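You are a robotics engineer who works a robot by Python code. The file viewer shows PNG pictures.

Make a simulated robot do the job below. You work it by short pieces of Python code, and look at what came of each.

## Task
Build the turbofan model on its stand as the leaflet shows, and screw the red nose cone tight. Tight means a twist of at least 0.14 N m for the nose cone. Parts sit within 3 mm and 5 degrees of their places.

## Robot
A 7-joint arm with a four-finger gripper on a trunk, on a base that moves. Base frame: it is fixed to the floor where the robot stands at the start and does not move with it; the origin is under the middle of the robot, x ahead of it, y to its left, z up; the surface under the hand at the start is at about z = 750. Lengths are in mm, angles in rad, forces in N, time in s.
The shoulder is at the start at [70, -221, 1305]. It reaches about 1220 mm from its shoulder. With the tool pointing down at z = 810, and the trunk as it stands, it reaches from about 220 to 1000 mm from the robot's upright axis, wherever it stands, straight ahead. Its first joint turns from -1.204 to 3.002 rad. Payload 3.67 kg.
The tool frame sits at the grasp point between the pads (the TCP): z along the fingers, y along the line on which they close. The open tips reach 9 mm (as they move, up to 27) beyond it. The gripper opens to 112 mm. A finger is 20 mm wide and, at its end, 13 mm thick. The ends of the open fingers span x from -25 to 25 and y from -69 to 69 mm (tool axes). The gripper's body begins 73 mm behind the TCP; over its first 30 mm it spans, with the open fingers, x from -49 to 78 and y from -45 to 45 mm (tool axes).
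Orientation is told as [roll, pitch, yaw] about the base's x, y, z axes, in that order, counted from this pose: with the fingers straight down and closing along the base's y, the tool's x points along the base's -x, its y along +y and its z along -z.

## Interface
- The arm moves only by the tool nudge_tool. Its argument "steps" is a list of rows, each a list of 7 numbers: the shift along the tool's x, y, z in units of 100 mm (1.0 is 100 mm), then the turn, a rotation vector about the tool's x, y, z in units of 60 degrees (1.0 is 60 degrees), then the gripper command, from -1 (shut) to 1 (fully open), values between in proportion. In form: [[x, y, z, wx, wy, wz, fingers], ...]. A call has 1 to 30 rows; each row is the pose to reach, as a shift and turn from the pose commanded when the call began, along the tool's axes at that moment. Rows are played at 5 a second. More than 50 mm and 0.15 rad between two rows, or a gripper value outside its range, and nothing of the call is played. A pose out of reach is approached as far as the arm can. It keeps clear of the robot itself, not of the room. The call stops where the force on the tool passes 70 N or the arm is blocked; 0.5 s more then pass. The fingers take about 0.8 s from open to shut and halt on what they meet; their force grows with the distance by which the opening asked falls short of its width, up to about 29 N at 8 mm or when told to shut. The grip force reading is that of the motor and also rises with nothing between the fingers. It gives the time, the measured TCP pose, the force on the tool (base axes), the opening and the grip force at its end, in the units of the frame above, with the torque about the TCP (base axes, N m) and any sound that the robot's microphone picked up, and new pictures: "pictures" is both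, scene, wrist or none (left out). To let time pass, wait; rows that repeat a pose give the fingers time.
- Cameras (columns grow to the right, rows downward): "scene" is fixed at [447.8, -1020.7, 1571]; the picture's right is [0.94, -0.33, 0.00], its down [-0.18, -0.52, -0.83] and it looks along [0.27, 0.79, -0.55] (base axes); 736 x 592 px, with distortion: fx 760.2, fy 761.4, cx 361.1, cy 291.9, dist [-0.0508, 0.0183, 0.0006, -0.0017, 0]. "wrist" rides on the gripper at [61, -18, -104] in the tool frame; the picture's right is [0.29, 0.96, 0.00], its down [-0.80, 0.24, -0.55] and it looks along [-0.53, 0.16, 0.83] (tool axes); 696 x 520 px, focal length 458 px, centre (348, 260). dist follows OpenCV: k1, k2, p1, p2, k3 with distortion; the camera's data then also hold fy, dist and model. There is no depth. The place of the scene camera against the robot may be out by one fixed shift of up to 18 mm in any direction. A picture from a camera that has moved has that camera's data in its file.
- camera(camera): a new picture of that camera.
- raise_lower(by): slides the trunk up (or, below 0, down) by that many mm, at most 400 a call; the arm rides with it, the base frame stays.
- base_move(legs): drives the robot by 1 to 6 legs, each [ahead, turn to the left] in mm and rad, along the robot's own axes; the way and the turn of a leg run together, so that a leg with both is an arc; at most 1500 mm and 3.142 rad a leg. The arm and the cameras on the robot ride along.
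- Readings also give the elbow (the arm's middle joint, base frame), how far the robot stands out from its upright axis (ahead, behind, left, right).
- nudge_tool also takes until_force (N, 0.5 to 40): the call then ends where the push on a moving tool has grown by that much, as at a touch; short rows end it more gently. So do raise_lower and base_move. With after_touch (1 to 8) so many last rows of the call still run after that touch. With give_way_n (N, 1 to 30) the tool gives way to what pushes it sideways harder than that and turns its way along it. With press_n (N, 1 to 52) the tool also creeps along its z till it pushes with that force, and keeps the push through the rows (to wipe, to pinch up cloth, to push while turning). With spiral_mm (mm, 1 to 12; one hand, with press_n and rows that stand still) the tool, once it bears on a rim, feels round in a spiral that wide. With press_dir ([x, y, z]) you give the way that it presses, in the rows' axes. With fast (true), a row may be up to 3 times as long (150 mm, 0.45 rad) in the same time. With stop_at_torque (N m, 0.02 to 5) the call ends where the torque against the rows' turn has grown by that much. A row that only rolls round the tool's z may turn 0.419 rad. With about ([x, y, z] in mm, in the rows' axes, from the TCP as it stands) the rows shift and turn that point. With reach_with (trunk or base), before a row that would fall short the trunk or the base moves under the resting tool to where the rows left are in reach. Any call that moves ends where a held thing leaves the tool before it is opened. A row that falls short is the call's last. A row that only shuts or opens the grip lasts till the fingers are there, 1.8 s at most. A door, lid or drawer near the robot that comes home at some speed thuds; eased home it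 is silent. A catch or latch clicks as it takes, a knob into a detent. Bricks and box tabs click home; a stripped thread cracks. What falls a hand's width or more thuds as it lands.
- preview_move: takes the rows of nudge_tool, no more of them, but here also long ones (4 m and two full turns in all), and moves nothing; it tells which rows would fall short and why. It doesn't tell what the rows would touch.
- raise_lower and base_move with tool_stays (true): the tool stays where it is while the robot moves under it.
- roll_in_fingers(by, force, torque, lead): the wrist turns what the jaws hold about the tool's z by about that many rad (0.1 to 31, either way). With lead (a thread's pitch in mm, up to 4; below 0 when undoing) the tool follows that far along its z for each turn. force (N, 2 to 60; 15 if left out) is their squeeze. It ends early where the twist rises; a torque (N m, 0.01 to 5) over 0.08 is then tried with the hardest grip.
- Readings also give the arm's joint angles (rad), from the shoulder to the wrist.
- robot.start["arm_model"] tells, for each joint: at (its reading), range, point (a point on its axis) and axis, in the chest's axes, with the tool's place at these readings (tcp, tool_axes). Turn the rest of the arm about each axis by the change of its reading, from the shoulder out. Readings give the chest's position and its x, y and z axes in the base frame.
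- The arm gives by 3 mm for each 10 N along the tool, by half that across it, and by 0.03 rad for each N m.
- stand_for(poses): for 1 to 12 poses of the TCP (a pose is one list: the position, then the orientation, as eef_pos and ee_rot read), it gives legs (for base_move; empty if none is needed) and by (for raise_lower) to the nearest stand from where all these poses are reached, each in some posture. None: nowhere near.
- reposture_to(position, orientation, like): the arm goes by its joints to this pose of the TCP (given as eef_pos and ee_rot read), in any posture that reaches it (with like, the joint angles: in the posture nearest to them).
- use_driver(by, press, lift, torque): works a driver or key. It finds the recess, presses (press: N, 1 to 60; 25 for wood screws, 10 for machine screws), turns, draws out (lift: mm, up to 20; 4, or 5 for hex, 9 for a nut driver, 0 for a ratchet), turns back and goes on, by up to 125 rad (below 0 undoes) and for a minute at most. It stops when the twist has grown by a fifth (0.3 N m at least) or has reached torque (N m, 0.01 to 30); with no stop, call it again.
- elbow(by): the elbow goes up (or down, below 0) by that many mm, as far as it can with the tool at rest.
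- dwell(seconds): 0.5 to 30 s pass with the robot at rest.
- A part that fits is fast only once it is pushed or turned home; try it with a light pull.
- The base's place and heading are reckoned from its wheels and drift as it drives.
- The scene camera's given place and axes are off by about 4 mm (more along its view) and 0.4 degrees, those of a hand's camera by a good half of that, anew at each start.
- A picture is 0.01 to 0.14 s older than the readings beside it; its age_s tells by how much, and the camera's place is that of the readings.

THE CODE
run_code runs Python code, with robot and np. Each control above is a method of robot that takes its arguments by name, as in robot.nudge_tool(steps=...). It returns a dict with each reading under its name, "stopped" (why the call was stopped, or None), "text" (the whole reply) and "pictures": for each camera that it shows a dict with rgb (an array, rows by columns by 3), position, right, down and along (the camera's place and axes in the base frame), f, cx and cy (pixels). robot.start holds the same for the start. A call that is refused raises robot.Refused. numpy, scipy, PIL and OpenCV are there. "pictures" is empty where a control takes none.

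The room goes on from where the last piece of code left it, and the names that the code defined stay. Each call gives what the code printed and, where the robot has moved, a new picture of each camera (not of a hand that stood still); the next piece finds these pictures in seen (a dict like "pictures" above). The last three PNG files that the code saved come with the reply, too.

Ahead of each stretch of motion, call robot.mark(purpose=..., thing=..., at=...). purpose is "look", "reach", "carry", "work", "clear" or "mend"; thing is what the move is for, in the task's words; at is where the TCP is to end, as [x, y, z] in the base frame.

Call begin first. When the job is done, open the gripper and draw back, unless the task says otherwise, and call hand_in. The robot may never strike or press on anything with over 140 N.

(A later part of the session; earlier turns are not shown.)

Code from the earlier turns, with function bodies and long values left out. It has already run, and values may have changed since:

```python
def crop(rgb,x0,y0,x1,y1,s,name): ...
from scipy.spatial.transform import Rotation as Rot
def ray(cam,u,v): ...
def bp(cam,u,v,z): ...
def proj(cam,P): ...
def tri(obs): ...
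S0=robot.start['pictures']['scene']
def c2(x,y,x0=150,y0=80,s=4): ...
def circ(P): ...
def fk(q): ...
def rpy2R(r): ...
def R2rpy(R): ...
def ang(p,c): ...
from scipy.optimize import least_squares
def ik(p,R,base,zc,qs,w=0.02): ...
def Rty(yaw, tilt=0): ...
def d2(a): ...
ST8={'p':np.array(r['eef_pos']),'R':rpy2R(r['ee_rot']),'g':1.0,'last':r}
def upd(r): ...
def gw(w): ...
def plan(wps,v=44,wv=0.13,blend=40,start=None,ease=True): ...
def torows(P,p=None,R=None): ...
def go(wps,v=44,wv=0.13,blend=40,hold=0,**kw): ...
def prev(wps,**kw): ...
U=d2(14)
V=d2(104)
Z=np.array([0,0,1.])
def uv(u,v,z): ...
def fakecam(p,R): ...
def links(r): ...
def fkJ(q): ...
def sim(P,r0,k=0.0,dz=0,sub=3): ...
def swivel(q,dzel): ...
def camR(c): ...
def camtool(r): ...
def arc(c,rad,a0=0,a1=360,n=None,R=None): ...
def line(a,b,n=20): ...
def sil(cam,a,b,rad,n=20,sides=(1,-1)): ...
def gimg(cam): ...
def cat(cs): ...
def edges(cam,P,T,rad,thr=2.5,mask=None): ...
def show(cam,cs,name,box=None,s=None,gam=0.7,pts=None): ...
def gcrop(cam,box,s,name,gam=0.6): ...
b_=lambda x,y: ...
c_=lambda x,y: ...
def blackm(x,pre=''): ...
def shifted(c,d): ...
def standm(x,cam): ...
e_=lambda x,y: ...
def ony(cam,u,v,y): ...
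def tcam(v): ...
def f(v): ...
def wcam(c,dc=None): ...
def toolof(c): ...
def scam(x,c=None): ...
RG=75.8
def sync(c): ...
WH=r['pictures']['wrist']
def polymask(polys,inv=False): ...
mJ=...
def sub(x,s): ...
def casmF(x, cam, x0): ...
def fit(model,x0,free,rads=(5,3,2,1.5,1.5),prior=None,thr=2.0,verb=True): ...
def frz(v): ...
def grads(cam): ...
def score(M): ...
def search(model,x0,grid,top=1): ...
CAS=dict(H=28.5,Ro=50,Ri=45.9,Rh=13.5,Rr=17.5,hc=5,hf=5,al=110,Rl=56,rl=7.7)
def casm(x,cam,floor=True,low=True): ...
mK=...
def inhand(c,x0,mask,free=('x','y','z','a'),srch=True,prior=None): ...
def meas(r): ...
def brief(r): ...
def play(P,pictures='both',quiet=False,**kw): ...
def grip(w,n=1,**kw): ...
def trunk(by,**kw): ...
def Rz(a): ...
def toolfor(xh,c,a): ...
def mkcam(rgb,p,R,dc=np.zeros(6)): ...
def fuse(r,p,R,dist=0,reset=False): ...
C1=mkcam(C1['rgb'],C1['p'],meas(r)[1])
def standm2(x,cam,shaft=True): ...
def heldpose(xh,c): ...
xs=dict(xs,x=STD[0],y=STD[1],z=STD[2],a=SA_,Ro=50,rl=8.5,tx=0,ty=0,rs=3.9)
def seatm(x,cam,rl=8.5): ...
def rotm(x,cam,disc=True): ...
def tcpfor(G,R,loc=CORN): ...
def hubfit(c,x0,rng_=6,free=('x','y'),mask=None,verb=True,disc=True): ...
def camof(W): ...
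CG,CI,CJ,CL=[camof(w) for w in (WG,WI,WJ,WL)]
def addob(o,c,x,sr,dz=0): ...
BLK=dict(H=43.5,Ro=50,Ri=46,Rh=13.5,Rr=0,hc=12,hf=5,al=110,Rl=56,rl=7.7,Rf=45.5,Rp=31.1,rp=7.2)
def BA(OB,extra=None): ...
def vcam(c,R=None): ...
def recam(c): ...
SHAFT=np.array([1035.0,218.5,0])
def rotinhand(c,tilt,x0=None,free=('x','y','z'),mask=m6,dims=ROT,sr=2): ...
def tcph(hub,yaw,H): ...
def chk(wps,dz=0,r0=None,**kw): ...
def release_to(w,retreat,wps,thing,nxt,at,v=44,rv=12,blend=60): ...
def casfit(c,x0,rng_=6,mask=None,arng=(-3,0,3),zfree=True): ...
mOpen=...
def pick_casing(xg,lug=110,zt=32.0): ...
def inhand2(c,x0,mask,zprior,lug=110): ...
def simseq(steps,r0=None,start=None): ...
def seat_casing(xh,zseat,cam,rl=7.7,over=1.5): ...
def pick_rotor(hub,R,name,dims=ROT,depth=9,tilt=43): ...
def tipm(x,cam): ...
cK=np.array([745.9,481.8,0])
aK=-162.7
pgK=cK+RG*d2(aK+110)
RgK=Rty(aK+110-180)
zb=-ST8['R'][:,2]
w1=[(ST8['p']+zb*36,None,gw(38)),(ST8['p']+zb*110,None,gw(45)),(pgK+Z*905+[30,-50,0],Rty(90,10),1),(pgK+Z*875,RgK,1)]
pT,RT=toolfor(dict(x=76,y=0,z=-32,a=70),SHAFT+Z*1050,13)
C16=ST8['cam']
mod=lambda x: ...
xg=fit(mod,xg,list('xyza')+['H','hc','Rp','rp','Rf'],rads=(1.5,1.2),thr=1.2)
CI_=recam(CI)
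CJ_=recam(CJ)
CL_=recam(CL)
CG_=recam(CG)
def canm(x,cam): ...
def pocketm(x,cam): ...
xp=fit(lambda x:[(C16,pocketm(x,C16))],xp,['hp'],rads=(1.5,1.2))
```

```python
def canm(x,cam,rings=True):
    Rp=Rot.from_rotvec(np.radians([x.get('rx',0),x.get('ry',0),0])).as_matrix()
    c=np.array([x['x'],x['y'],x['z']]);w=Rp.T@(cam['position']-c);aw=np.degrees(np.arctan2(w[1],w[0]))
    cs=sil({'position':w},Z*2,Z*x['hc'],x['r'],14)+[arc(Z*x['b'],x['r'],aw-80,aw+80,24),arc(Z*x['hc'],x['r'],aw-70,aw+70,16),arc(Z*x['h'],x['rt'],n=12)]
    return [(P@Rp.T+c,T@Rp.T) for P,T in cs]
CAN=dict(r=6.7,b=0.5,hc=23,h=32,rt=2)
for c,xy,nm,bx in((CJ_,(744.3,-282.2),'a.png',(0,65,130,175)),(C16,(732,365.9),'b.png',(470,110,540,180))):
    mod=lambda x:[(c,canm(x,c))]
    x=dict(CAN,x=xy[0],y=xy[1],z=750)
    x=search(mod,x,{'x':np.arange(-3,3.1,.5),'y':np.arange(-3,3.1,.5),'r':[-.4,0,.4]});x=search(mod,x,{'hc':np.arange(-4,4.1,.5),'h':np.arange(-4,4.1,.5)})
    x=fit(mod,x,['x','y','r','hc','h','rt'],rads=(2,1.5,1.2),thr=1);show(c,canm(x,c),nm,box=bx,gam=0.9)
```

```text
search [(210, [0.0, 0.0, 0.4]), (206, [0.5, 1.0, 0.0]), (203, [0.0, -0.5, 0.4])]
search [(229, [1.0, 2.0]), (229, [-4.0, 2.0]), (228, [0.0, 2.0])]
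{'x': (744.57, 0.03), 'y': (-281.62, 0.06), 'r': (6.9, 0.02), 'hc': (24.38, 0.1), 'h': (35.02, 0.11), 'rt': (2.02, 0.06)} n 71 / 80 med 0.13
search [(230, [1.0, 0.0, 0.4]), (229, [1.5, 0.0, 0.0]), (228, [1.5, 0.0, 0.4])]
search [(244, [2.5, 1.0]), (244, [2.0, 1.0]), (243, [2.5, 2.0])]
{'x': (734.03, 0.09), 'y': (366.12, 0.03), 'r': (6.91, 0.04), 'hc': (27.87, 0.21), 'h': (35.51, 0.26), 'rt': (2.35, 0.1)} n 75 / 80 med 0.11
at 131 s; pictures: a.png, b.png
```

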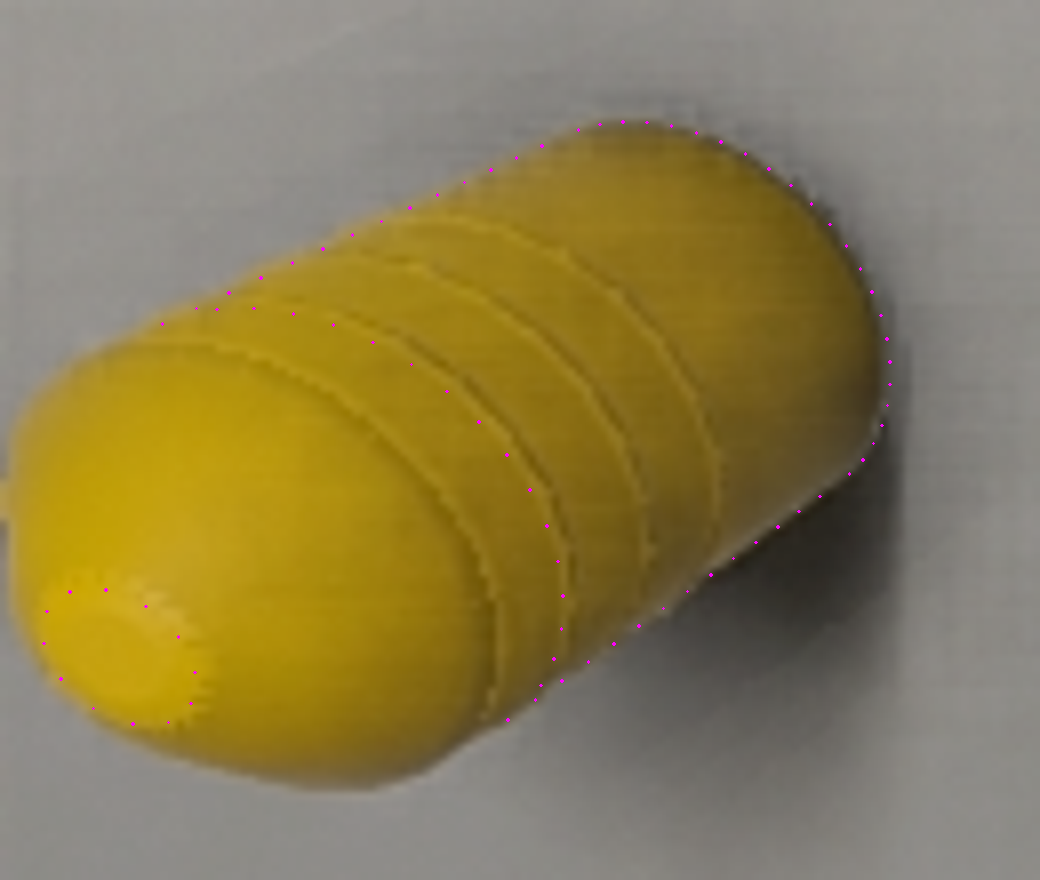

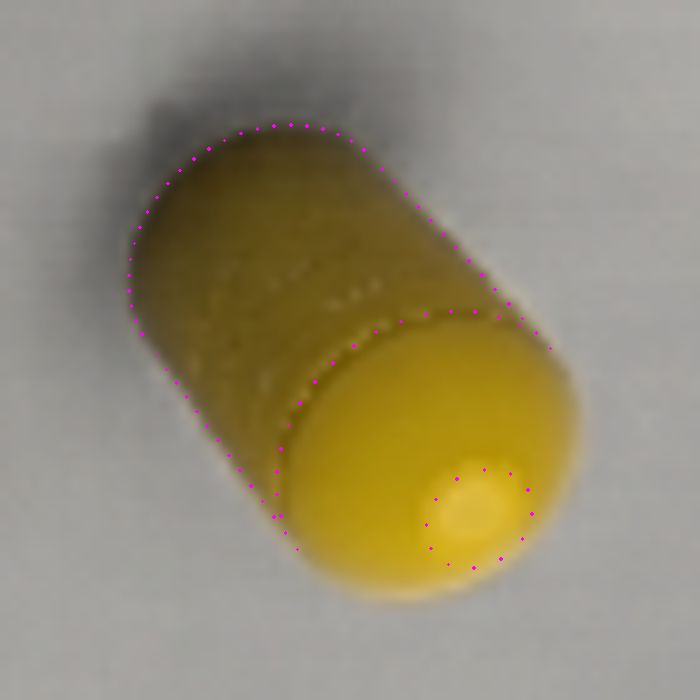

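```python
BLK.update(H=45,hc=13,Rp=31,rp=7.23,Rf=45.5);CAS.update(H=29);CAN=dict(r=6.85,b=0.5,hc=27.9,h=35.4,rt=2.1)
xg=dict(BLK,x=744.6,y=481.0,z=750,a=-162.6)
r=pick_casing(xg);C17=ST8['cam']
xh,cv=inhand(C17,dict(BLK,x=76,y=0,z=-32,a=70,rx=0,ry=0),mJ);lugp=np.array([xh['x'],xh['y'],0])+56*d2(xh['a']+110);print('lug',lugp)
show(cv,casm(xh,cv),'b.png',box=(200,200,420,430),gam=0.5)
if not r['stopped'] and abs(lugp[0]-19.8)<1.7 and abs(lugp[1])<2:
    r=grip(None);C18=ST8['cam']
    xh,cv=inhand2(C18,BLK,mK,-(ST8['p'][2]-750));print(xh['x'],xh['y'])
    show(cv,casm(xh,cv),'a.png',box=(230,200,400,430),gam=0.5)
```

```text
t 134.8 p [790.19 421.11 781.9 ] rpy [ -0.04  -0.08 127.35] inn [-1.22  0.89 -0.27] [ 0.39  0.06 -0.2 ] F [0.6, 0.8, 0.3] T [0.0, -0.01, 0.0] w 33.0 ff 0.1 elb [873.3, -51.6, 1068.7] q [1.934, 0.483, 1.347, 1.953, -1.288, -1.403, -0.408] sh 908.0
search [(378, [0.5, 0.5, -2.0, 1.0]), (374, [-1.5, 0.5, 0.0, 1.0]), (372, [-0.5, 0.5, -1.0, 1.0])]
{'x': (75.85, 0.17), 'y': (0.29, 0.05), 'z': (-33.22, 0.18), 'a': (70.46, 0.07)} n 115 / 383 med 0.28
lug [19.85 -0.16  0.  ]
t 135.5 p [789.96 421.17 781.91] rpy [  0.    -0.12 127.41] inn [-0.74  0.18  0.05] [0.02 0.3  0.26] F [-0.6, -0.4, 0.4] T [0.01, -0.03, -0.01] w 16.3 ff 28.7 elb [873.3, -51.6, 1068.7] q [1.934, 0.482, 1.346, 1.95, -1.285, -1.408, -0.417] sh 908.0
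   > mean force: [0.15, -0.15, -0.05]
search [(224, [-0.5, -0.5, np.float64(0.0)]), (220, [-0.5, -1.0, np.float64(0.0)]), (215, [-1.0, -0.5, np.float64(0.5)])]
{'lx': (19.28, 0.12), 'ly': (-0.12, 0.08), 'z': (-31.9, 0.12), 'a': (69.6, 0.08)} n 77 / 383 med 0.18
75.27861853197275 -0.5169555615895156
at 136 s; pictures: scene, wrist, b.png, a.png
```

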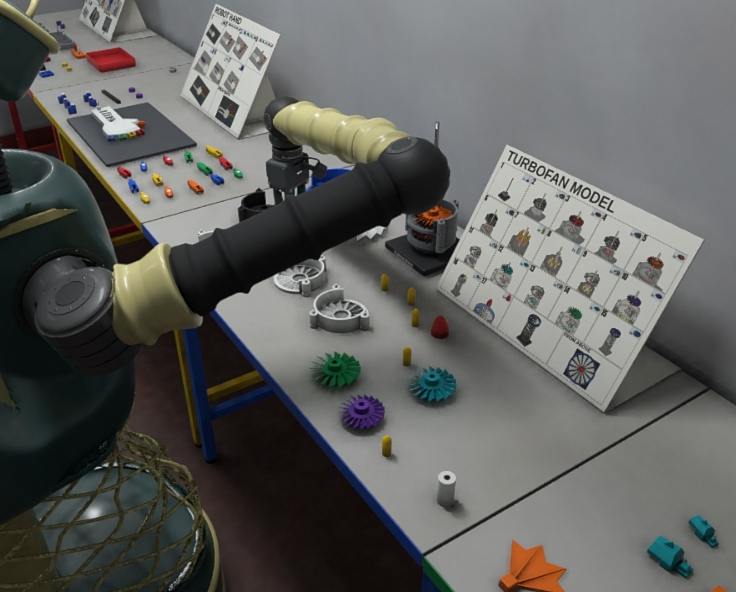

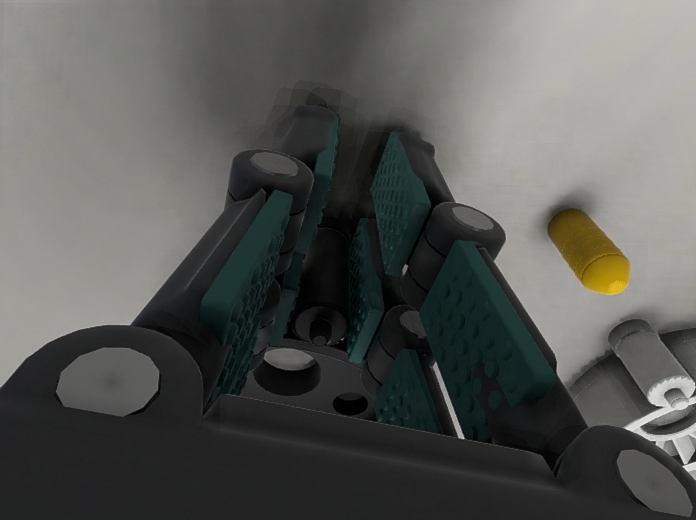

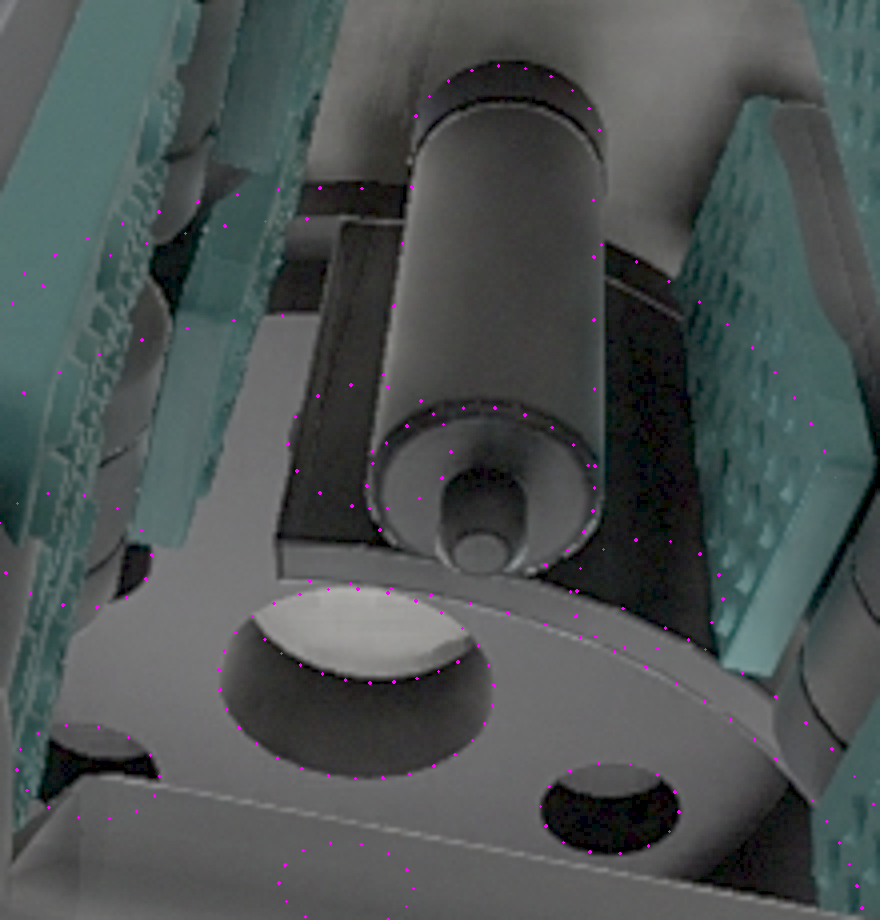

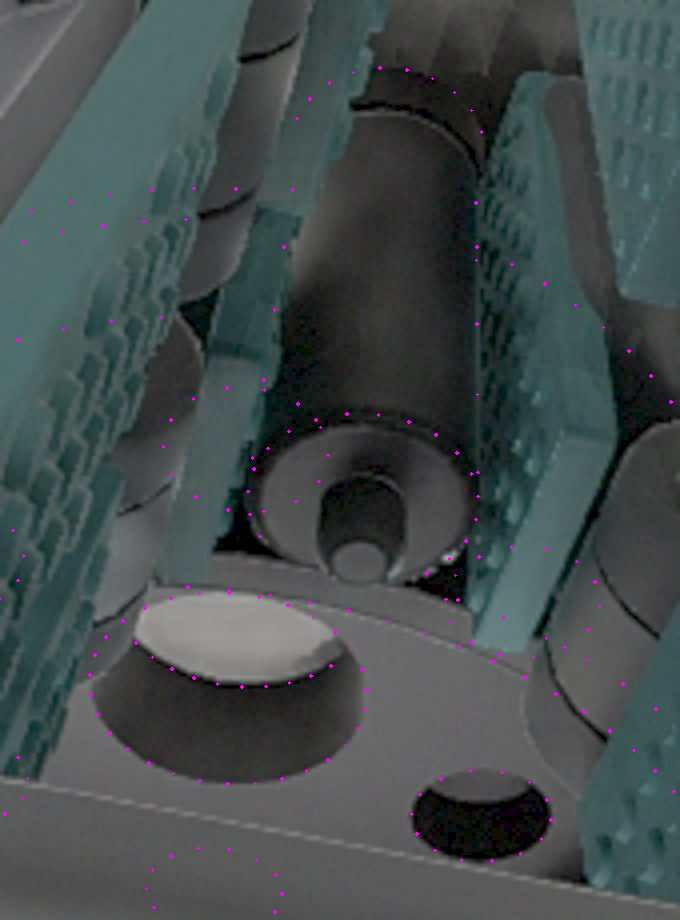

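```python
ZSEAT=852.2
robot.mark(purpose="carry",thing="black casing",at=toolfor(xh,SHAFT+Z*ZSEAT,13)[0].tolist())
r=trunk(140)
pT,RT=toolfor(xh,SHAFT+Z*1050,13)
wps=[(np.array([815,400,1030]),Rty(60),None),(pT+[-75,62,6],Rty(-40),None),(pT,RT,None)]
o=chk(wps,blend=80)
r=go(wps,blend=80)
xh2,cv=inhand2(ST8['cam'],BLK,mK,xh['z'])
if not r['stopped']:
    r=go([(toolfor(xh,SHAFT+Z*(ZSEAT+25),13)[0],RT,None)],v=11);C19=ST8['cam']
    show(C19,seatm(dict(xs,x=SHAFT[0],y=SHAFT[1],z=ZSEAT,a=13),C19,7.7),'a.png',box=(260,160,380,410),s=4)
```

```text
t 137.8 p [789.85 421.35 921.65] rpy [  0.02  -0.09 127.43] inn [-0.35  0.53 -0.78] [-0.2  -0.    0.12] F [0.2, 0.7, -0.9] T [-0.05, -0.1, -0.02] w 16.3 ff 29.0 elb [869.7, -45.4, 1210.4] q [1.932, 0.482, 1.349, 1.95, -1.288, -1.412, -0.414] sh 1049.1
27 rows; elbow max (725, -302, 1371) min (831, -259, 1215) end (719, -327, 1363) q [ 2.39  0.58  0.87  1.63 -0.91 -1.4   2.15] margins [0.58 0.89 1.22 0.56 1.58 0.58 0.86] err 0.0
t 144.1 p [ 994.27  280.71 1082.14] rpy [  0.01   0.05 -56.58] inn [ 0.7  -2.29  0.61] [0.3  0.1  0.12] F [0.9, -0.5, -0.6] T [0.12, 0.04, 0.01] w 16.3 ff 28.6 elb [781.1, -148.5, 1356.2] q [2.374, 0.59, 0.904, 1.628, -0.927, -1.419, 2.152] sh 1047.1
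search [(192, [-0.5, -0.5, -0.5]), (190, [-0.2, -0.5, -0.5]), (181, [-0.8, -0.5, 0.0])]
{'lx': (19.6, 0.19), 'ly': (0.03, 0.08), 'z': (-32.42, 0.2), 'a': (69.5, 0.1)} n 74 / 383 med 0.36
t 148.0 p [994.18 281.75 909.29] rpy [  0.01   0.03 -56.56] inn [0.46 0.3  0.46] [0.23 0.05 0.23] F [-0.7, 0.3, -1.4] T [0.09, 0.07, 0.03] w 16.3 ff 28.3 elb [819.8, -133.6, 1296.3] q [2.222, 0.597, 0.817, 1.747, -1.072, -1.18, 2.231] sh 1047.5
at 148 s; pictures: scene, wrist, a.png
```

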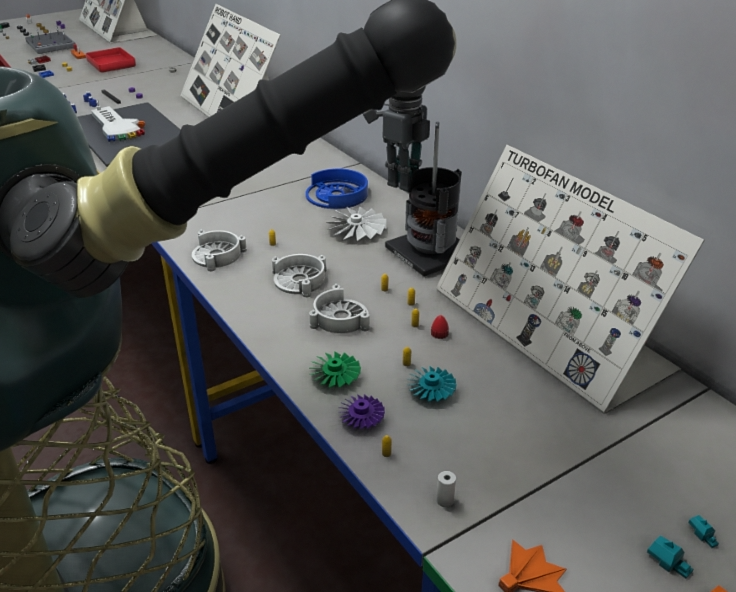

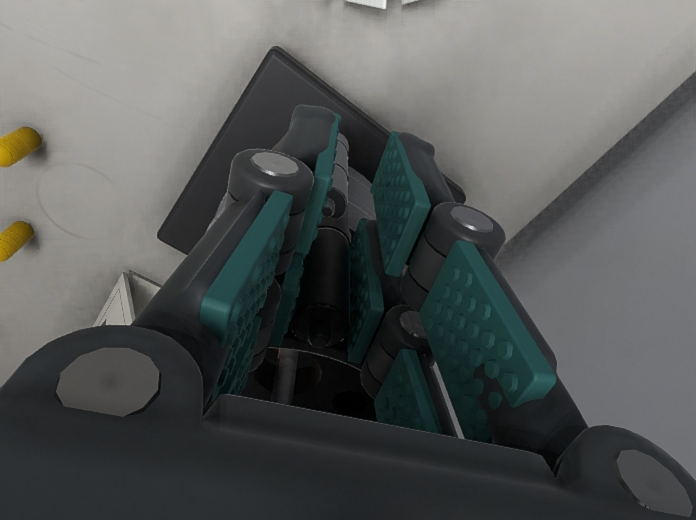

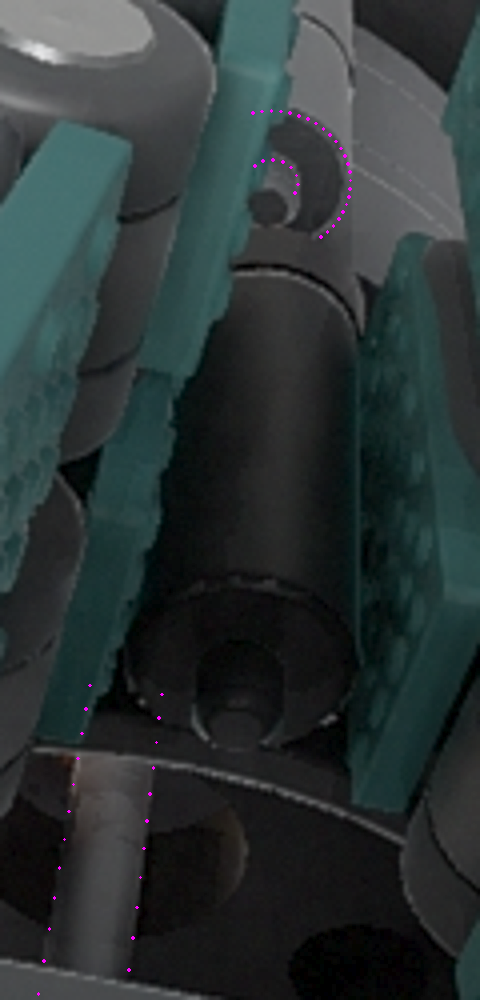

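```python
mS=polymask([np.array(p)/4+[200,100] for p in ([(545,300),(680,330),(660,460),(600,478),(500,470),(520,380)],[(300,1010),(430,1020),(400,1210),(265,1195)])])
r=seat_casing(xh,ZSEAT,C19)
```

```text
{'x': (1034.49, 0.13), 'y': (219.03, 0.14), 'z': (852.19, 0.3), 'a': (13.47, 0.12)} n 37 / 64 med 0.3
corr [-0.92  0.12  0.  ] 0.24809542670999996
t 150.9 p [993.42 281.67 885.78] rpy [  0.11  -0.19 -56.29] inn [ 0.25 -0.29  3.19] [-0.1  -0.2   0.02] F [0.4, -0.1, 0.3] T [-0.02, -0.11, -0.01] w 16.3 ff 28.9 elb [824.6, -131.0, 1290.9] q [2.199, 0.59, 0.803, 1.756, -1.096, -1.147, 2.244] sh 1049.1
   > stopped in row 11: the force on the tool changed by as much as was asked; the commanded pose now lies on the row's line, as far along as the tool got
above seat [ 0.25 -0.29  1.68]
at 151 s; pictures: scene, wrist, a.png, b.png, c.png
```

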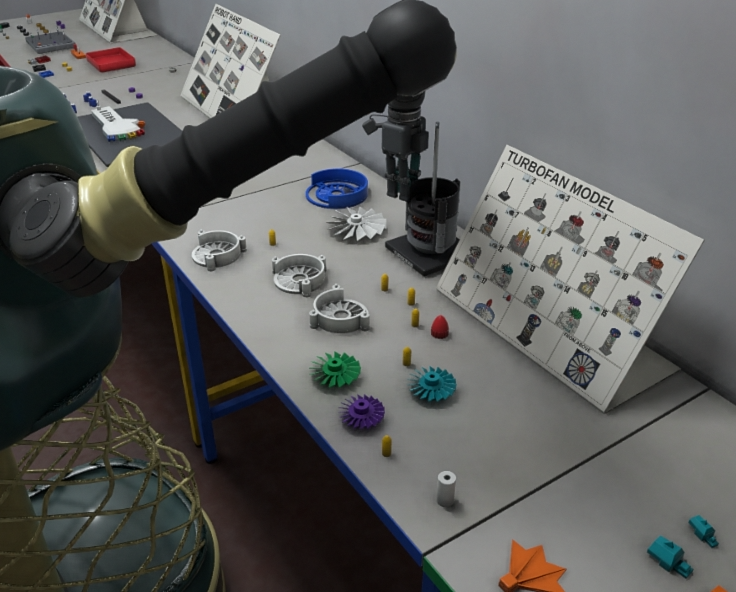

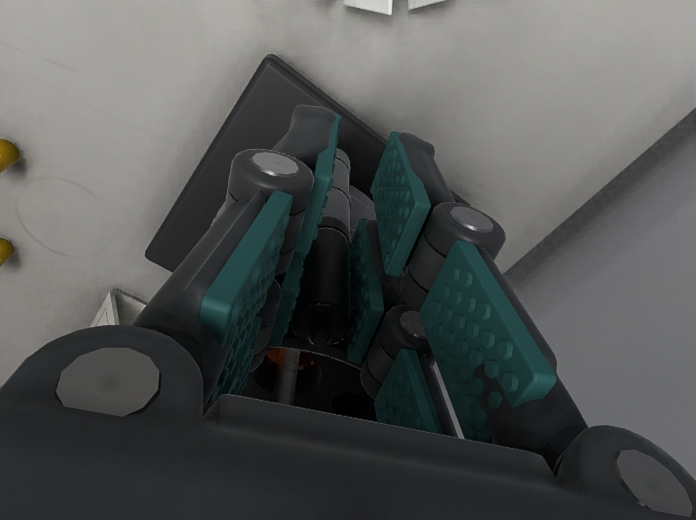

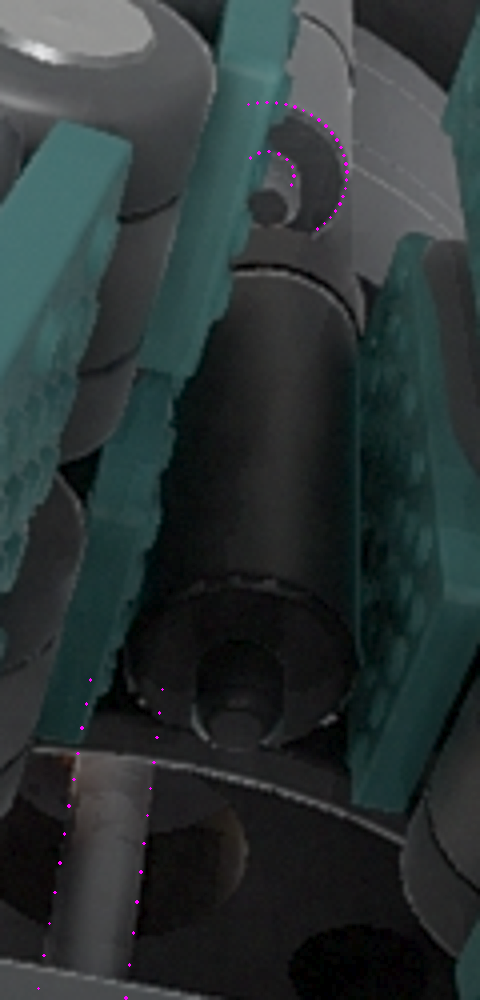

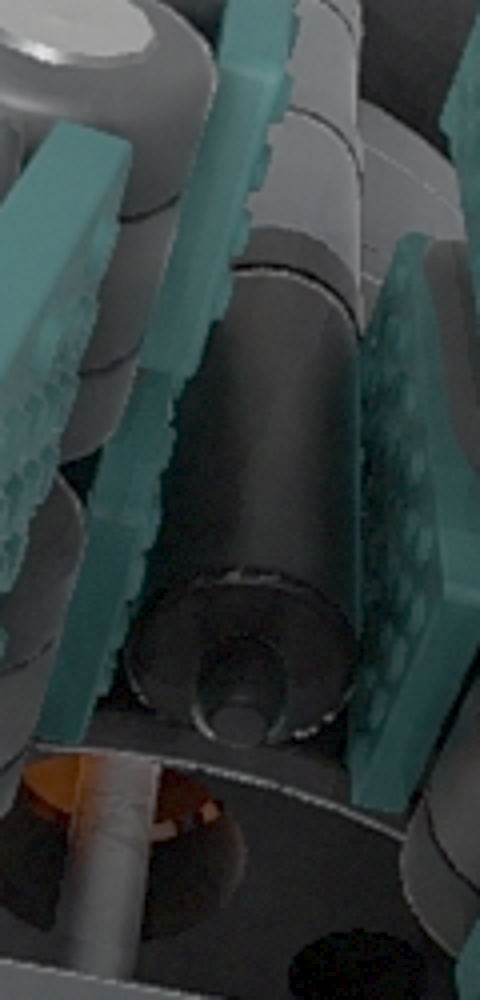

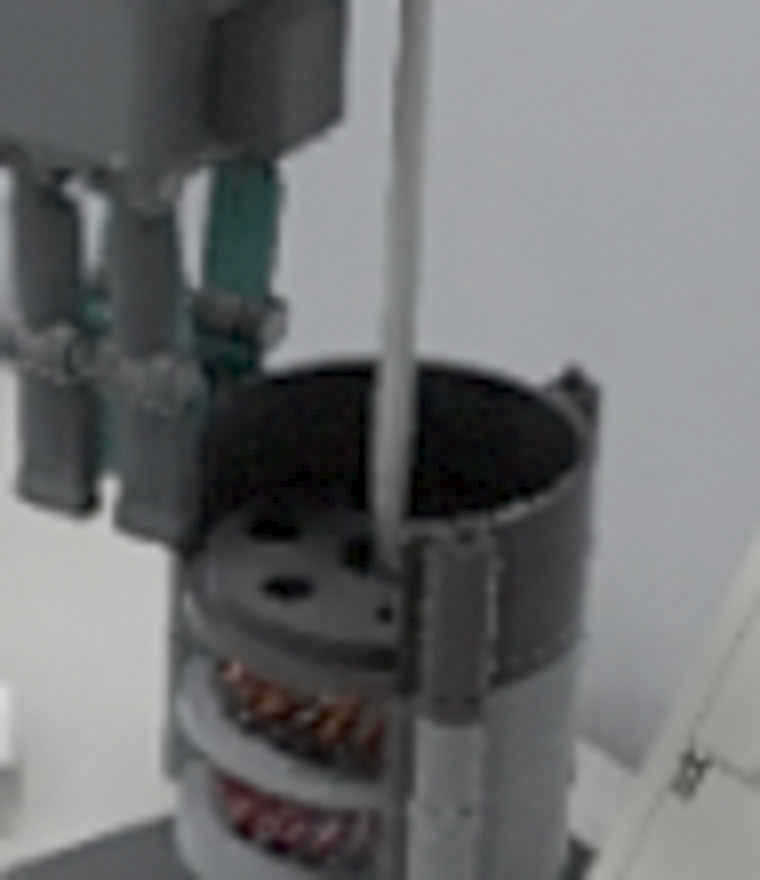

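```python
C1_=recam(C1)
CANS={}
for n,(u,v) in {'y2':(143,73),'y3':(131,140),'y4':(77,166)}.items():
    p=bp(C1_,u,v,752);mod=lambda x:[(C1_,canm(x,C1_))]
    x=search(mod,dict(CAN,x=p[0],y=p[1],z=750),{'x':np.arange(-4,4.1,.5),'y':np.arange(-4,4.1,.5)});x=fit(mod,x,['x','y'],rads=(1.5,1.2),thr=1);CANS[n]=np.array([x['x'],x['y'],750])
CANS['y1']=np.array([733.5,366,750]);CANS['y6']=np.array([744.5,-281.8,750]);CANS['y5']=np.array([851,-104,750]);print(CANS)
TC=mkcam(None,np.zeros(3),np.eye(3))
for (u,v) in [(578,154),(510,335),(484,415)]: print(ony(TC,200+u/3-.33,80+v/3-.33,7.85))
FL=np.diag([-1.,-1,1])
def Rfl(h,t): return Rty(h,t)@FL
CN=np.array([25,0,25.8]);CF=np.array([-25,0,25.8]);ZF=865.3
def pocket(k): return SHAFT+31*d2(13+k)+Z*ZF
def canjob(name,k,flip,hp,pre=[]):
    t=65 if flip else 25;loc=CF if flip else CN;Rf=Rfl if flip else Rty
    h=13+k if flip else 13+k+180;h=(h+180)%360-180
    Rp=Rf(hp,t);Rq=Rf(h,t);pp=tcpfor(CANS[name]+Z*20,Rp,loc);pq=tcpfor(pocket(k)+Z*16,Rq,loc)
    if flip: mid=[(pp+Z*120,Rp,None),(pq+Z*185-70*d2(h),Rq,None),(pq+Z*185,Rq,None),(pq,Rq,None)]
    else: mid=[(pp+Z*120,Rp,None),(pq+Z*45-50*d2(h),Rq,None),(pq+Z*45,Rq,None),(pq,Rq,None)]
    return [('go',pre+[(pp+Z*70,Rp,None),(pp,Rp,None)]),('go',mid),('go',[(pq-Rq[:,2]*80,Rq,None)])]
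out=ST8['R'][:,0]
seq=canjob('y2',180,False,0,[(ST8['p']+out*40+Z*30,None,None),(uv(930,20,930),Rty(-25,15),None)])+canjob('y1',120,False,-10)+canjob('y5',-120,False,45)
rr,st=simseq(seq)
```

```text
search [(232, [np.float64(-0.5), np.float64(1.0)]), (231, [np.float64(-0.5), np.float64(0.5)]), (230, [np.float64(-1.0), np.float64(0.0)])]
{'x': (896.38, 0.08), 'y': (123.46, 0.1)} n 72 / 80 med 0.23
search [(235, [np.float64(-1.0), np.float64(1.5)]), (232, [np.float64(-1.5), np.float64(0.0)]), (230, [np.float64(-1.0), np.float64(1.0)])]
{'x': (925.87, 0.13), 'y': (62.52, 0.12)} n 77 / 80 med 0.35
search [(229, [np.float64(-1.5), np.float64(1.5)]), (229, [np.float64(-1.0), np.float64(0.5)]), (226, [np.float64(-1.0), np.float64(1.0)])]
{'x': (906.09, 0.1), 'y': (-2.81, 0.12)} n 73 / 80 med 0.26
{'y2': array([896.38, 123.46, 750.  ]), 'y3': array([925.87,  62.52, 750.  ]), 'y4': array([906.09,  -2.81, 750.  ]), 'y1': array([733.5, 366. , 750. ]), 'y6': array([ 744.5, -281.8,  750. ]), 'y5': array([ 851, -104,  750])}
[24.87  7.85 25.26]
[ 4.18  7.85 26.92]
[-4.99  7.85 25.52]
13 rows; elbow max (712, -360, 1345) min (688, -457, 1269) end (688, -457, 1269) q [ 2.33  0.87  0.55  2.32 -1.97 -1.04  1.85] margins [0.52 0.95 1.73 0.19 0.89 0.82 0.74] err 0.0
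9 rows; elbow max (672, -427, 1328) min (676, -462, 1279) end (705, -407, 1309) q [ 2.35  0.75  0.7   2.01 -1.62 -0.97  1.33] margins [0.45 1.15 1.85 0.19 0.95 0.9  1.19] err 0.0
2 rows; elbow max (668, -425, 1336) min (686, -416, 1323) end (668, -425, 1336) q [ 2.47  0.78  0.74  2.06 -1.52 -1.06  1.29] margins [0.5  1.17 1.83 0.46 1.29 0.95 1.69] err 0.0
10 rows; elbow max (739, -229, 1385) min (674, -411, 1343) end (785, -126, 1343) q [ 2.22  0.19  0.84  2.25 -1.67 -1.09  2.5 ] margins [0.5  0.59 1.68 0.26 1.19 0.89 0.51] err 0.0
13 rows; elbow max (734, -196, 1399) min (754, -284, 1343) end (754, -284, 1343) q [ 2.3   0.49  0.68  1.81 -1.37 -1.28  2.24] margins [0.58 0.61 1.64 0.26 1.24 0.67 0.54] err 0.0
2 rows; elbow max (732, -273, 1376) min (743, -279, 1360) end (732, -273, 1376) q [ 2.38  0.46  0.74  1.8  -1.28 -1.37  2.21] margins [0.59 0.86 1.83 0.71 1.54 0.64 0.77] err 0.0
16 rows; elbow max (724, -292, 1375) min (356, -593, 826) end (356, -593, 826) q [ 2.7   2.08  0.61  2.38 -1.87 -1.54  0.11] margins [0.04 0.49 1.84 0.11 1.   0.4  0.83] err 0.0
13 rows; elbow max (667, -477, 1269) min (365, -598, 838) end (683, -468, 1259) q [ 2.31  0.9   0.72  1.88 -1.13 -0.81 -0.19] margins [0.14 0.52 1.83 0.13 1.04 0.41 2.78] err 0.0
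2 rows; elbow max (643, -497, 1269) min (662, -483, 1264) end (643, -497, 1269) q [ 2.43  0.97  0.74  1.9  -1.07 -0.95 -0.22] margins [0.54 1.34 1.83 0.62 1.76 1.06 2.78] err 0.0
at 151 s; pictures: none, as the robot has not moved
```

```python
def canjobF(name,k,hp,pre=[],up=170):
    h=13+k;Rp=Rfl(hp,65);Rq=Rfl(h,65);pp=tcpfor(CANS[name]+Z*20,Rp,CF);pq=tcpfor(pocket(k)+Z*16,Rq,CF)
    return [('go',pre+[(pp+Z*70,Rp,None),(pp,Rp,None)]),('trunk',up),('go',[(pq+Z*190-70*d2(h),Rq,None),(pq+Z*190,Rq,None)]),('trunk',-170),('go',[(pq,Rq,None),(pq-Rq[:,2]*90,Rq,None)])]
seq=[('elbow',-110)]+canjob('y2',180,False,0,[(ST8['p']+out*40+Z*30,None,None),(uv(930,20,930),Rty(-25,15),None)])+canjob('y1',120,False,-10)+canjob('y6',-120,False,-20)
rr,st=simseq(seq)
print('------')
seq=canjobF('y5',60,50,[(uv(900,-200,960),Rty(150,0),None)])+canjobF('y4',0,30)+canjobF('y3',-60,10)
rr2,st2=simseq(seq,rr,st)
```

```text
elbow -110 [ 1.93  0.73  1.2   1.76 -1.33 -1.4   2.34] 1181.0
13 rows; elbow max (762, -397, 1223) min (681, -517, 1143) end (681, -517, 1143) q [ 1.99  1.07  0.98  2.32 -2.02 -1.31  1.71] margins [0.88 1.08 1.35 0.19 0.84 0.52 0.63] err 0.0
9 rows; elbow max (703, -474, 1212) min (676, -519, 1151) end (725, -457, 1197) q [ 2.06  0.91  1.1   2.01 -1.76 -1.24  1.29] margins [0.81 1.31 1.44 0.19 0.88 0.6  1.31] err 0.0
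2 rows; elbow max (702, -468, 1224) min (714, -463, 1211) end (702, -468, 1224) q [ 2.16  0.93  1.15  2.06 -1.66 -1.33  1.28] margins [0.81 1.32 1.42 0.46 1.15 0.68 1.71] err 0.0
10 rows; elbow max (799, -295, 1259) min (841, -205, 1218) end (841, -205, 1218) q [ 1.95  0.37  1.1   2.25 -1.79 -1.42  2.44] margins [0.81 0.77 1.4  0.26 1.07 0.55 0.56] err 0.0
13 rows; elbow max (796, -271, 1283) min (835, -210, 1232) end (782, -349, 1243) q [ 2.08  0.65  1.02  1.81 -1.57 -1.55  2.27] margins [0.84 0.78 1.37 0.26 1.11 0.4  0.58] err 0.0
2 rows; elbow max (773, -332, 1279) min (778, -341, 1261) end (773, -332, 1279) q [ 2.15  0.61  1.07  1.8  -1.47 -1.63  2.27] margins [0.81 1.02 1.49 0.71 1.34 0.38 0.73] err 0.0
17 rows; elbow max (762, -353, 1277) min (166, -549, 818) end (166, -549, 818) q [ 2.26  2.35  1.11  2.51 -2.16 -1.73  0.89] margins [0.53 0.21 1.36 0.   0.7  0.1  0.74] err 18.4
19 rows; elbow max (681, -506, 1183) min (176, -557, 826) end (691, -501, 1173) q [ 2.05  1.02  1.09  1.88 -1.31 -1.   -0.1 ] margins [0.63 0.24 1.24 0.   0.75 0.11 2.03] err 12.0
2 rows; elbow max (660, -522, 1185) min (675, -512, 1179) end (660, -522, 1185) q [ 2.15  1.08  1.12  1.9  -1.25 -1.12 -0.13] margins [0.82 1.45 1.44 0.62 1.58 0.88 2.87] err 0.0
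------
28 rows; elbow max (657, -525, 1183) min (167, -559, 837) end (167, -559, 837) q [ 2.2   2.31  0.88  2.38 -1.56 -0.66 -3.  ] margins [0.74 0.25 1.43 0.01 0.94 0.41 0.  ] err 0.1
trunk 170 elbow z 1007.0
12 rows; elbow max (532, -611, 1247) min (192, -573, 1014) end (643, -554, 1182) q [ 1.37  1.2   1.77  1.97 -1.42 -0.49 -3.  ] margins [0.54 0.31 0.79 0.14 1.27 1.36 0.  ] err 0.4
trunk -170 elbow z 1012.0
4 rows; elbow max (640, -555, 996) min (572, -591, 984) end (572, -591, 984) q [ 1.    1.33  2.22  2.05 -1.33 -0.61 -3.  ] margins [1.68 1.24 0.35 0.47 1.42 1.4  0.  ] err 0.1
9 rows; elbow max (394, -639, 1097) min (550, -601, 991) end (399, -641, 1063) q [ 1.16  1.72  1.51  2.51 -2.86 -0.69 -1.59] margins [1.81 0.81 0.31 0.   0.   1.32 0.  ] err 46.4
trunk 170 elbow z 1233.0
9 rows; elbow max (424, -638, 1220) min (636, -559, 1183) end (721, -491, 1189) q [ 1.46  1.02  1.65  2.18 -2.74 -1.37 -1.69] margins [1.5  0.9  0.91 0.   0.   0.56 1.31] err 39.3
trunk -170 elbow z 1019.0
4 rows; elbow max (706, -507, 1029) min (720, -492, 1013) end (706, -507, 1029) q [ 1.49  1.06  1.65  2.37 -2.72 -1.51 -1.64] margins [1.48 1.42 0.91 0.15 0.09 0.5  1.33] err 0.0
7 rows; elbow max (688, -522, 1026) min (562, -598, 1002) end (562, -598, 1002) q [ 1.26  1.37  1.46  2.51 -2.86 -1.36 -1.46] margins [1.49 1.17 0.92 0.   0.   0.51 1.37] err 53.3
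trunk 170 elbow z 1172.0
11 rows; elbow max (818, -297, 1383) min (651, -547, 1163) end (818, -297, 1383) q [ 1.98  0.55  1.    1.85 -2.08 -2.01 -0.78] margins [0.99 0.92 1.04 0.   0.   0.   1.56] err 49.7
trunk -170 elbow z 1213.0
4 rows; elbow max (822, -228, 1254) min (822, -292, 1206) end (822, -228, 1254) q [ 2.04  0.41  0.98  1.87 -1.91 -2.01 -0.67] margins [0.92 0.81 1.57 0.65 0.77 0.   2.24] err 6.0
at 151 s; pictures: none, as the robot has not moved
```

```python
CH_=np.array([223.3,145.0,0]);CA_=Rz(np.degrees(0.401))
def iksw(p,R,zc,q3,seed=None):
    pl=CA_.T@(np.array(p)-CH_-Z*zc);Rl=CA_.T@R
    q=np.array([2.0,1.0,q3,2.0,-1.8,-1.1,0.]) if seed is None else np.array(seed,float);q[2]=q3
    w=pl-221.5*Rl[:,2];idx=[0,1,3]
    def f(v):
        q[idx]=v;return fk(q)[2][5]-w
    s=least_squares(f,q[idx]);q[idx]=s.x
    idx2=[4,5,6];best=None
    for sd in ([-1.8,-1.1,1.5],[-1.8,-1.1,-1.5],[-0.5,-1.1,0],[-2.8,-1.1,0]):
        def g(v):
            q[idx2]=v;return Rot.from_matrix(fk(q)[1]@Rl.T).as_rotvec()
        s=least_squares(g,sd)
        if s.cost<1e-8:best=s.x.copy();break
    if best[1]>0: best=np.array([best[0]+np.pi,-best[1],best[2]+np.pi])
    best=(best+np.pi)%(2*np.pi)-np.pi;q[idx2]=best
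    e=CH_+Z*zc+CA_@fk(q)[2][3];return q.copy(),np.array([e@U,e@V,e[2]]).round()
for k in (60,0,-60):
    Rq=Rfl(13+k,65);pq=tcpfor(pocket(k)+Z*16,Rq,CF)
    for zc in (900,1020):
        for q3 in (0.5,0.9,1.3): print('place',k,zc,*iksw(pq,Rq,zc,q3))
for n in ('y2','y3','y4','y5'):
    for h in (0,40,70):
        Rp=Rfl(h,65);pp=tcpfor(CANS[n]+Z*20,Rp,CF)
        print(n,h,*iksw(pp,Rp,950,0.9),'|',*iksw(pp,Rp,1100,0.9))
```

```text
place 60 900 [ 2.57  0.95  0.5   1.95 -0.07 -0.25  1.98] [ 616. -498. 1148.]
place 60 900 [ 2.29  1.12  0.9   1.95 -0.89 -0.36  2.69] [ 629. -539. 1051.]
place 60 900 [ 1.98  1.18  1.3   1.95 -1.16 -0.49  2.88] [ 640. -550.  981.]
place 60 1020 [ 2.37  0.97  0.5   1.98  0.5  -0.16  1.28] [ 655. -498. 1219.]
place 60 1020 [ 2.1   1.13  0.9   1.98 -0.91 -0.22  2.56] [ 648. -540. 1124.]
place 60 1020 [ 1.78  1.2   1.3   1.98 -1.24 -0.35  2.82] [ 645. -553. 1056.]
place 0 900 [ 2.61  0.64  0.5   2.16 -2.41 -0.93 -1.16] [ 641. -378. 1252.]
place 0 900 [ 2.33  0.89  0.9   2.16 -2.41 -1.16 -1.45] [ 681. -461. 1124.]
place 0 900 [ 2.    0.99  1.3   2.16 -2.46 -1.31 -1.64] [ 707. -486. 1023.]
place 0 1020 [ 2.4   0.66  0.5   2.18 -2.65 -1.04 -0.99] [ 709. -373. 1309.]
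place 0 1020 [ 2.11  0.9   0.9   2.18 -2.66 -1.2  -1.32] [ 720. -459. 1177.]
place 0 1020 [ 1.78  1.    1.3   2.18 -2.69 -1.3  -1.54] [ 723. -487. 1075.]
place -60 900 [ 2.49  0.22  0.5   1.83 -1.62 -1.56 -0.81] [ 701. -165. 1288.]
place -60 900 [ 2.24  0.5   0.9   1.83 -1.91 -1.94 -0.89] [ 767. -283. 1176.]
place -60 900 [ 1.95  0.63  1.3   1.83 -2.2  -2.21 -1.04] [ 808. -330. 1054.]
place -60 1020 [ 2.32  0.22  0.5   1.85 -1.71 -1.56 -0.64] [ 763. -156. 1343.]
place -60 1020 [ 2.06  0.51  0.9   1.85 -2.   -1.94 -0.75] [ 809. -279. 1222.]
place -60 1020 [ 1.77  0.64  1.3   1.85 -2.3  -2.19 -0.94] [ 827. -330. 1095.]
y2 0 [ 2.03  1.01  0.9   2.58 -2.71 -1.71 -1.11] [ 698. -497. 1064.] | [ 1.64  0.97  0.9   2.47 -3.05 -1.74 -1.03] [ 733. -480. 1099.]
y2 40 [ 2.07  1.5   0.9   2.55 -2.77 -0.78 -1.85] [ 502. -621.  961.] | [ 1.66  1.4   0.9   2.44  2.93 -0.76 -1.48] [ 551. -604. 1088.]
y2 70 [ 2.12  1.6   0.9   2.35 -1.51 -0.36  2.97] [ 461. -632.  938.] | [ 1.74  1.49  0.9   2.26 -1.94 -0.05 -3.09] [ 506. -620. 1089.]
y3 0 [ 2.04  1.24  0.9   2.57 -2.8  -1.58 -1.3 ] [ 614. -568. 1018.] | [ 1.65  1.17  0.9   2.46 -3.13 -1.58 -1.14] [ 655. -548. 1095.]
y3 40 [ 2.12  1.68  0.9   2.48 -2.56 -0.65 -2.16] [ 426. -637.  917.] | [ 1.7   1.55  0.9   2.38  2.97 -0.56 -1.57] [ 477. -628. 1082.]
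y3 70 [ 2.16  1.7   0.9   2.26 -1.2  -0.48  2.61] [ 415. -637.  908.] | [ 1.78  1.59  0.9   2.17 -0.67 -0.18  1.89] [ 458. -632. 1081.]
y4 0 [ 2.05  1.49  0.9   2.63 -2.86 -1.49 -1.47] [ 510. -619.  964.] | [ 1.61  1.38  0.9   2.52  3.04 -1.48 -1.22] [ 560. -600. 1083.]
y4 40 [ 2.21  1.92  0.9   2.5  -2.26 -0.66 -2.57] [ 327. -630.  841.] | [ 1.71  1.75  0.9   2.4   3.05 -0.41 -1.74] [ 376. -641. 1069.]
y4 70 [ 2.26  1.9   0.9   2.26 -1.15 -0.68  2.49] [ 341. -631.  843.] | [ 1.81  1.75  0.9   2.18 -0.69 -0.33  1.84] [ 377. -641. 1062.]
y5 0 [ 2.16  1.99  0.9   2.73 -2.84 -1.32 -1.88] [ 292. -624.  829.] | [ 1.54  1.75  0.9   2.6   2.88 -1.25 -1.33] [ 372. -642. 1079.]
y5 40 [ 2.89  2.63  0.9   2.51 -1.87 -1.41  2.96] [ 313. -411.  519.] | [ 1.77  2.11  0.9   2.41 -2.46 -0.21 -2.67] [ 198. -614. 1031.]
y5 70 [ 2.76  2.4   0.9   2.27 -1.3  -1.37  2.52] [ 300. -507.  604.] | [ 1.91  2.06  0.9   2.18 -0.82 -0.63  1.85] [ 232. -619. 1005.]
at 151 s; pictures: none, as the robot has not moved
```

```python
CN=np.array([25,0,25.5])
def canposes(name,k,hp):
    back=abs(k)<90;t=62 if back else 25;h=13+k if back else 13+k+180;h=(h+180)%360-180
    ahead=-0.7 if back else 0.8;gz=21 if back else 20
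    Rp=Rty(hp,t);Rq=Rty(h,t)
    return Rp,tcpfor(CANS[name]+Z*gz-ahead*d2(hp),Rp,CN),Rq,tcpfor(pocket(k)+Z*gz-ahead*d2(h),Rq,CN),h
def job(name,k,hp,pre=[],up=150):
    Rp,pp,Rq,pq,h=canposes(name,k,hp);print(name,k)
    if abs(k)>90: return [('go',pre+[(pp+Z*70,Rp,None),(pp,Rp,None)]),('go',[(pp+Z*130,Rp,None),(pq+Z*50-50*d2(h),Rq,None),(pq+Z*50,Rq,None),(pq,Rq,None),(pq-Rq[:,2]*80,Rq,None)])]
    return [('go',pre+[(pp+Z*70,Rp,None),(pp,Rp,None)]),('trunk',up),('go',[(pq+Z*185-70*d2(h),Rq,None),(pq+Z*185,Rq,None)]),('trunk',-150),('go',[(pq,Rq,None),(pq-Rq[:,2]*90,Rq,None)])]
seq=[('elbow',-110)]+job('y1',180,-10,[(ST8['p']+out*40+Z*30,None,None)])+job('y5',120,45)+job('y6',-120,70,[(uv(880,0,980),Rty(0,25),None)])
rr,st=simseq(seq);print('-----')
seq=job('y4',60,85)+job('y3',0,78)+job('y2',-60,70)
rr2,st2=simseq(seq,rr,st)
```

```text
y1 180
y5 120
y6 -120
elbow -110 [ 1.93  0.73  1.2   1.76 -1.33 -1.4   2.34] 1181.0
12 rows; elbow max (819, -234, 1259) min (794, -366, 1188) end (839, -201, 1225) q [ 1.97  0.36  1.09  2.25 -1.78 -1.41  2.45] margins [0.92 0.76 1.35 0.26 1.08 0.56 0.56] err 0.0
15 rows; elbow max (794, -265, 1291) min (720, -456, 1211) end (700, -467, 1232) q [ 2.19  0.92  1.12  2.06 -1.65 -1.32  1.28] margins [0.78 0.78 1.37 0.26 1.12 0.54 0.58] err 0.0
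11 rows; elbow max (684, -488, 1221) min (347, -636, 965) end (345, -636, 965) q [ 2.16  1.86  0.97  2.38 -1.78 -1.23  0.18] margins [0.73 0.7  1.45 0.13 1.08 0.66 1.76] err 0.0
21 rows; elbow max (780, -339, 1259) min (348, -636, 966) end (780, -339, 1259) q [ 2.1   0.63  1.15  1.8  -1.51 -1.68  2.27] margins [0.71 0.71 1.4  0.13 1.1  0.32 0.7 ] err 0.0
21 rows; elbow max (764, -367, 1259) min (154, -559, 849) end (154, -559, 849) q [ 2.18  2.33  1.22  2.3  -1.49 -1.61 -0.76] margins [0.71 0.24 1.23 0.   1.15 0.33 0.77] err 18.9
20 rows; elbow max (664, -525, 1165) min (161, -565, 856) end (664, -525, 1165) q [ 2.06  1.1   1.24  1.89 -1.28 -1.18 -0.12] margins [0.78 0.26 1.13 0.21 1.41 0.29 2.27] err 0.0
-----
y4 60
y3 0
y2 -60
9 rows; elbow max (641, -546, 1147) min (391, -641, 1017) end (400, -640, 1018) q [ 1.85  1.72  1.01  2.1  -0.7  -0.68 -1.29] margins [0.92 0.83 1.31 0.38 1.58 0.88 1.71] err 0.0
trunk 150 elbow z 1168.0
9 rows; elbow max (650, -543, 1283) min (416, -639, 1173) end (650, -543, 1283) q [ 2.    1.15  1.06  1.97 -1.16 -0.34 -0.33] margins [0.96 0.88 1.46 0.4  1.71 1.36 1.77] err 0.0
trunk -150 elbow z 1133.0
4 rows; elbow max (653, -542, 1126) min (580, -589, 1102) end (580, -589, 1102) q [ 2.02  1.33  1.1   2.04 -1.1  -0.45 -0.45] margins [0.95 1.24 1.47 0.47 1.7  1.56 2.56] err 0.0
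7 rows; elbow max (563, -598, 1091) min (445, -635, 1032) end (456, -633, 1033) q [ 1.86  1.6   0.97  2.16 -0.84 -0.43 -1.05] margins [0.96 0.94 1.46 0.33 1.78 1.49 1.95] err 0.0
trunk 150 elbow z 1183.0
12 rows; elbow max (722, -484, 1275) min (458, -632, 1185) end (722, -484, 1275) q [ 1.85  0.99  1.26  2.17 -2.59 -1.28  1.58] margins [1.1  0.97 1.3  0.13 0.19 0.65 1.38] err 0.0
trunk -150 elbow z 1125.0
4 rows; elbow max (704, -501, 1128) min (724, -483, 1116) end (704, -501, 1128) q [ 1.88  1.03  1.27  2.34 -2.58 -1.41  1.64] margins [1.09 1.39 1.3  0.17 0.23 0.6  1.37] err 0.0
11 rows; elbow max (687, -517, 1121) min (491, -625, 1042) end (491, -625, 1042) q [ 1.83  1.53  0.97  2.3  -1.73 -0.23 -0.08] margins [1.05 1.01 1.31 0.09 0.23 0.68 1.41] err 0.0
trunk 150 elbow z 1192.0
19 rows; elbow max (810, -309, 1372) min (496, -624, 1193) end (810, -309, 1372) q [ 2.    0.57  1.03  1.85 -2.05 -1.99  2.32] margins [0.96 0.93 1.18 0.06 0.   0.   0.63] err 25.2
trunk -150 elbow z 1222.0
4 rows; elbow max (820, -247, 1248) min (815, -305, 1211) end (820, -247, 1248) q [ 2.03  0.45  1.03  1.87 -1.91 -2.01  2.44] margins [0.93 0.85 1.52 0.65 0.8  0.   0.56] err 5.1
at 151 s; pictures: none, as the robot has not moved
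```

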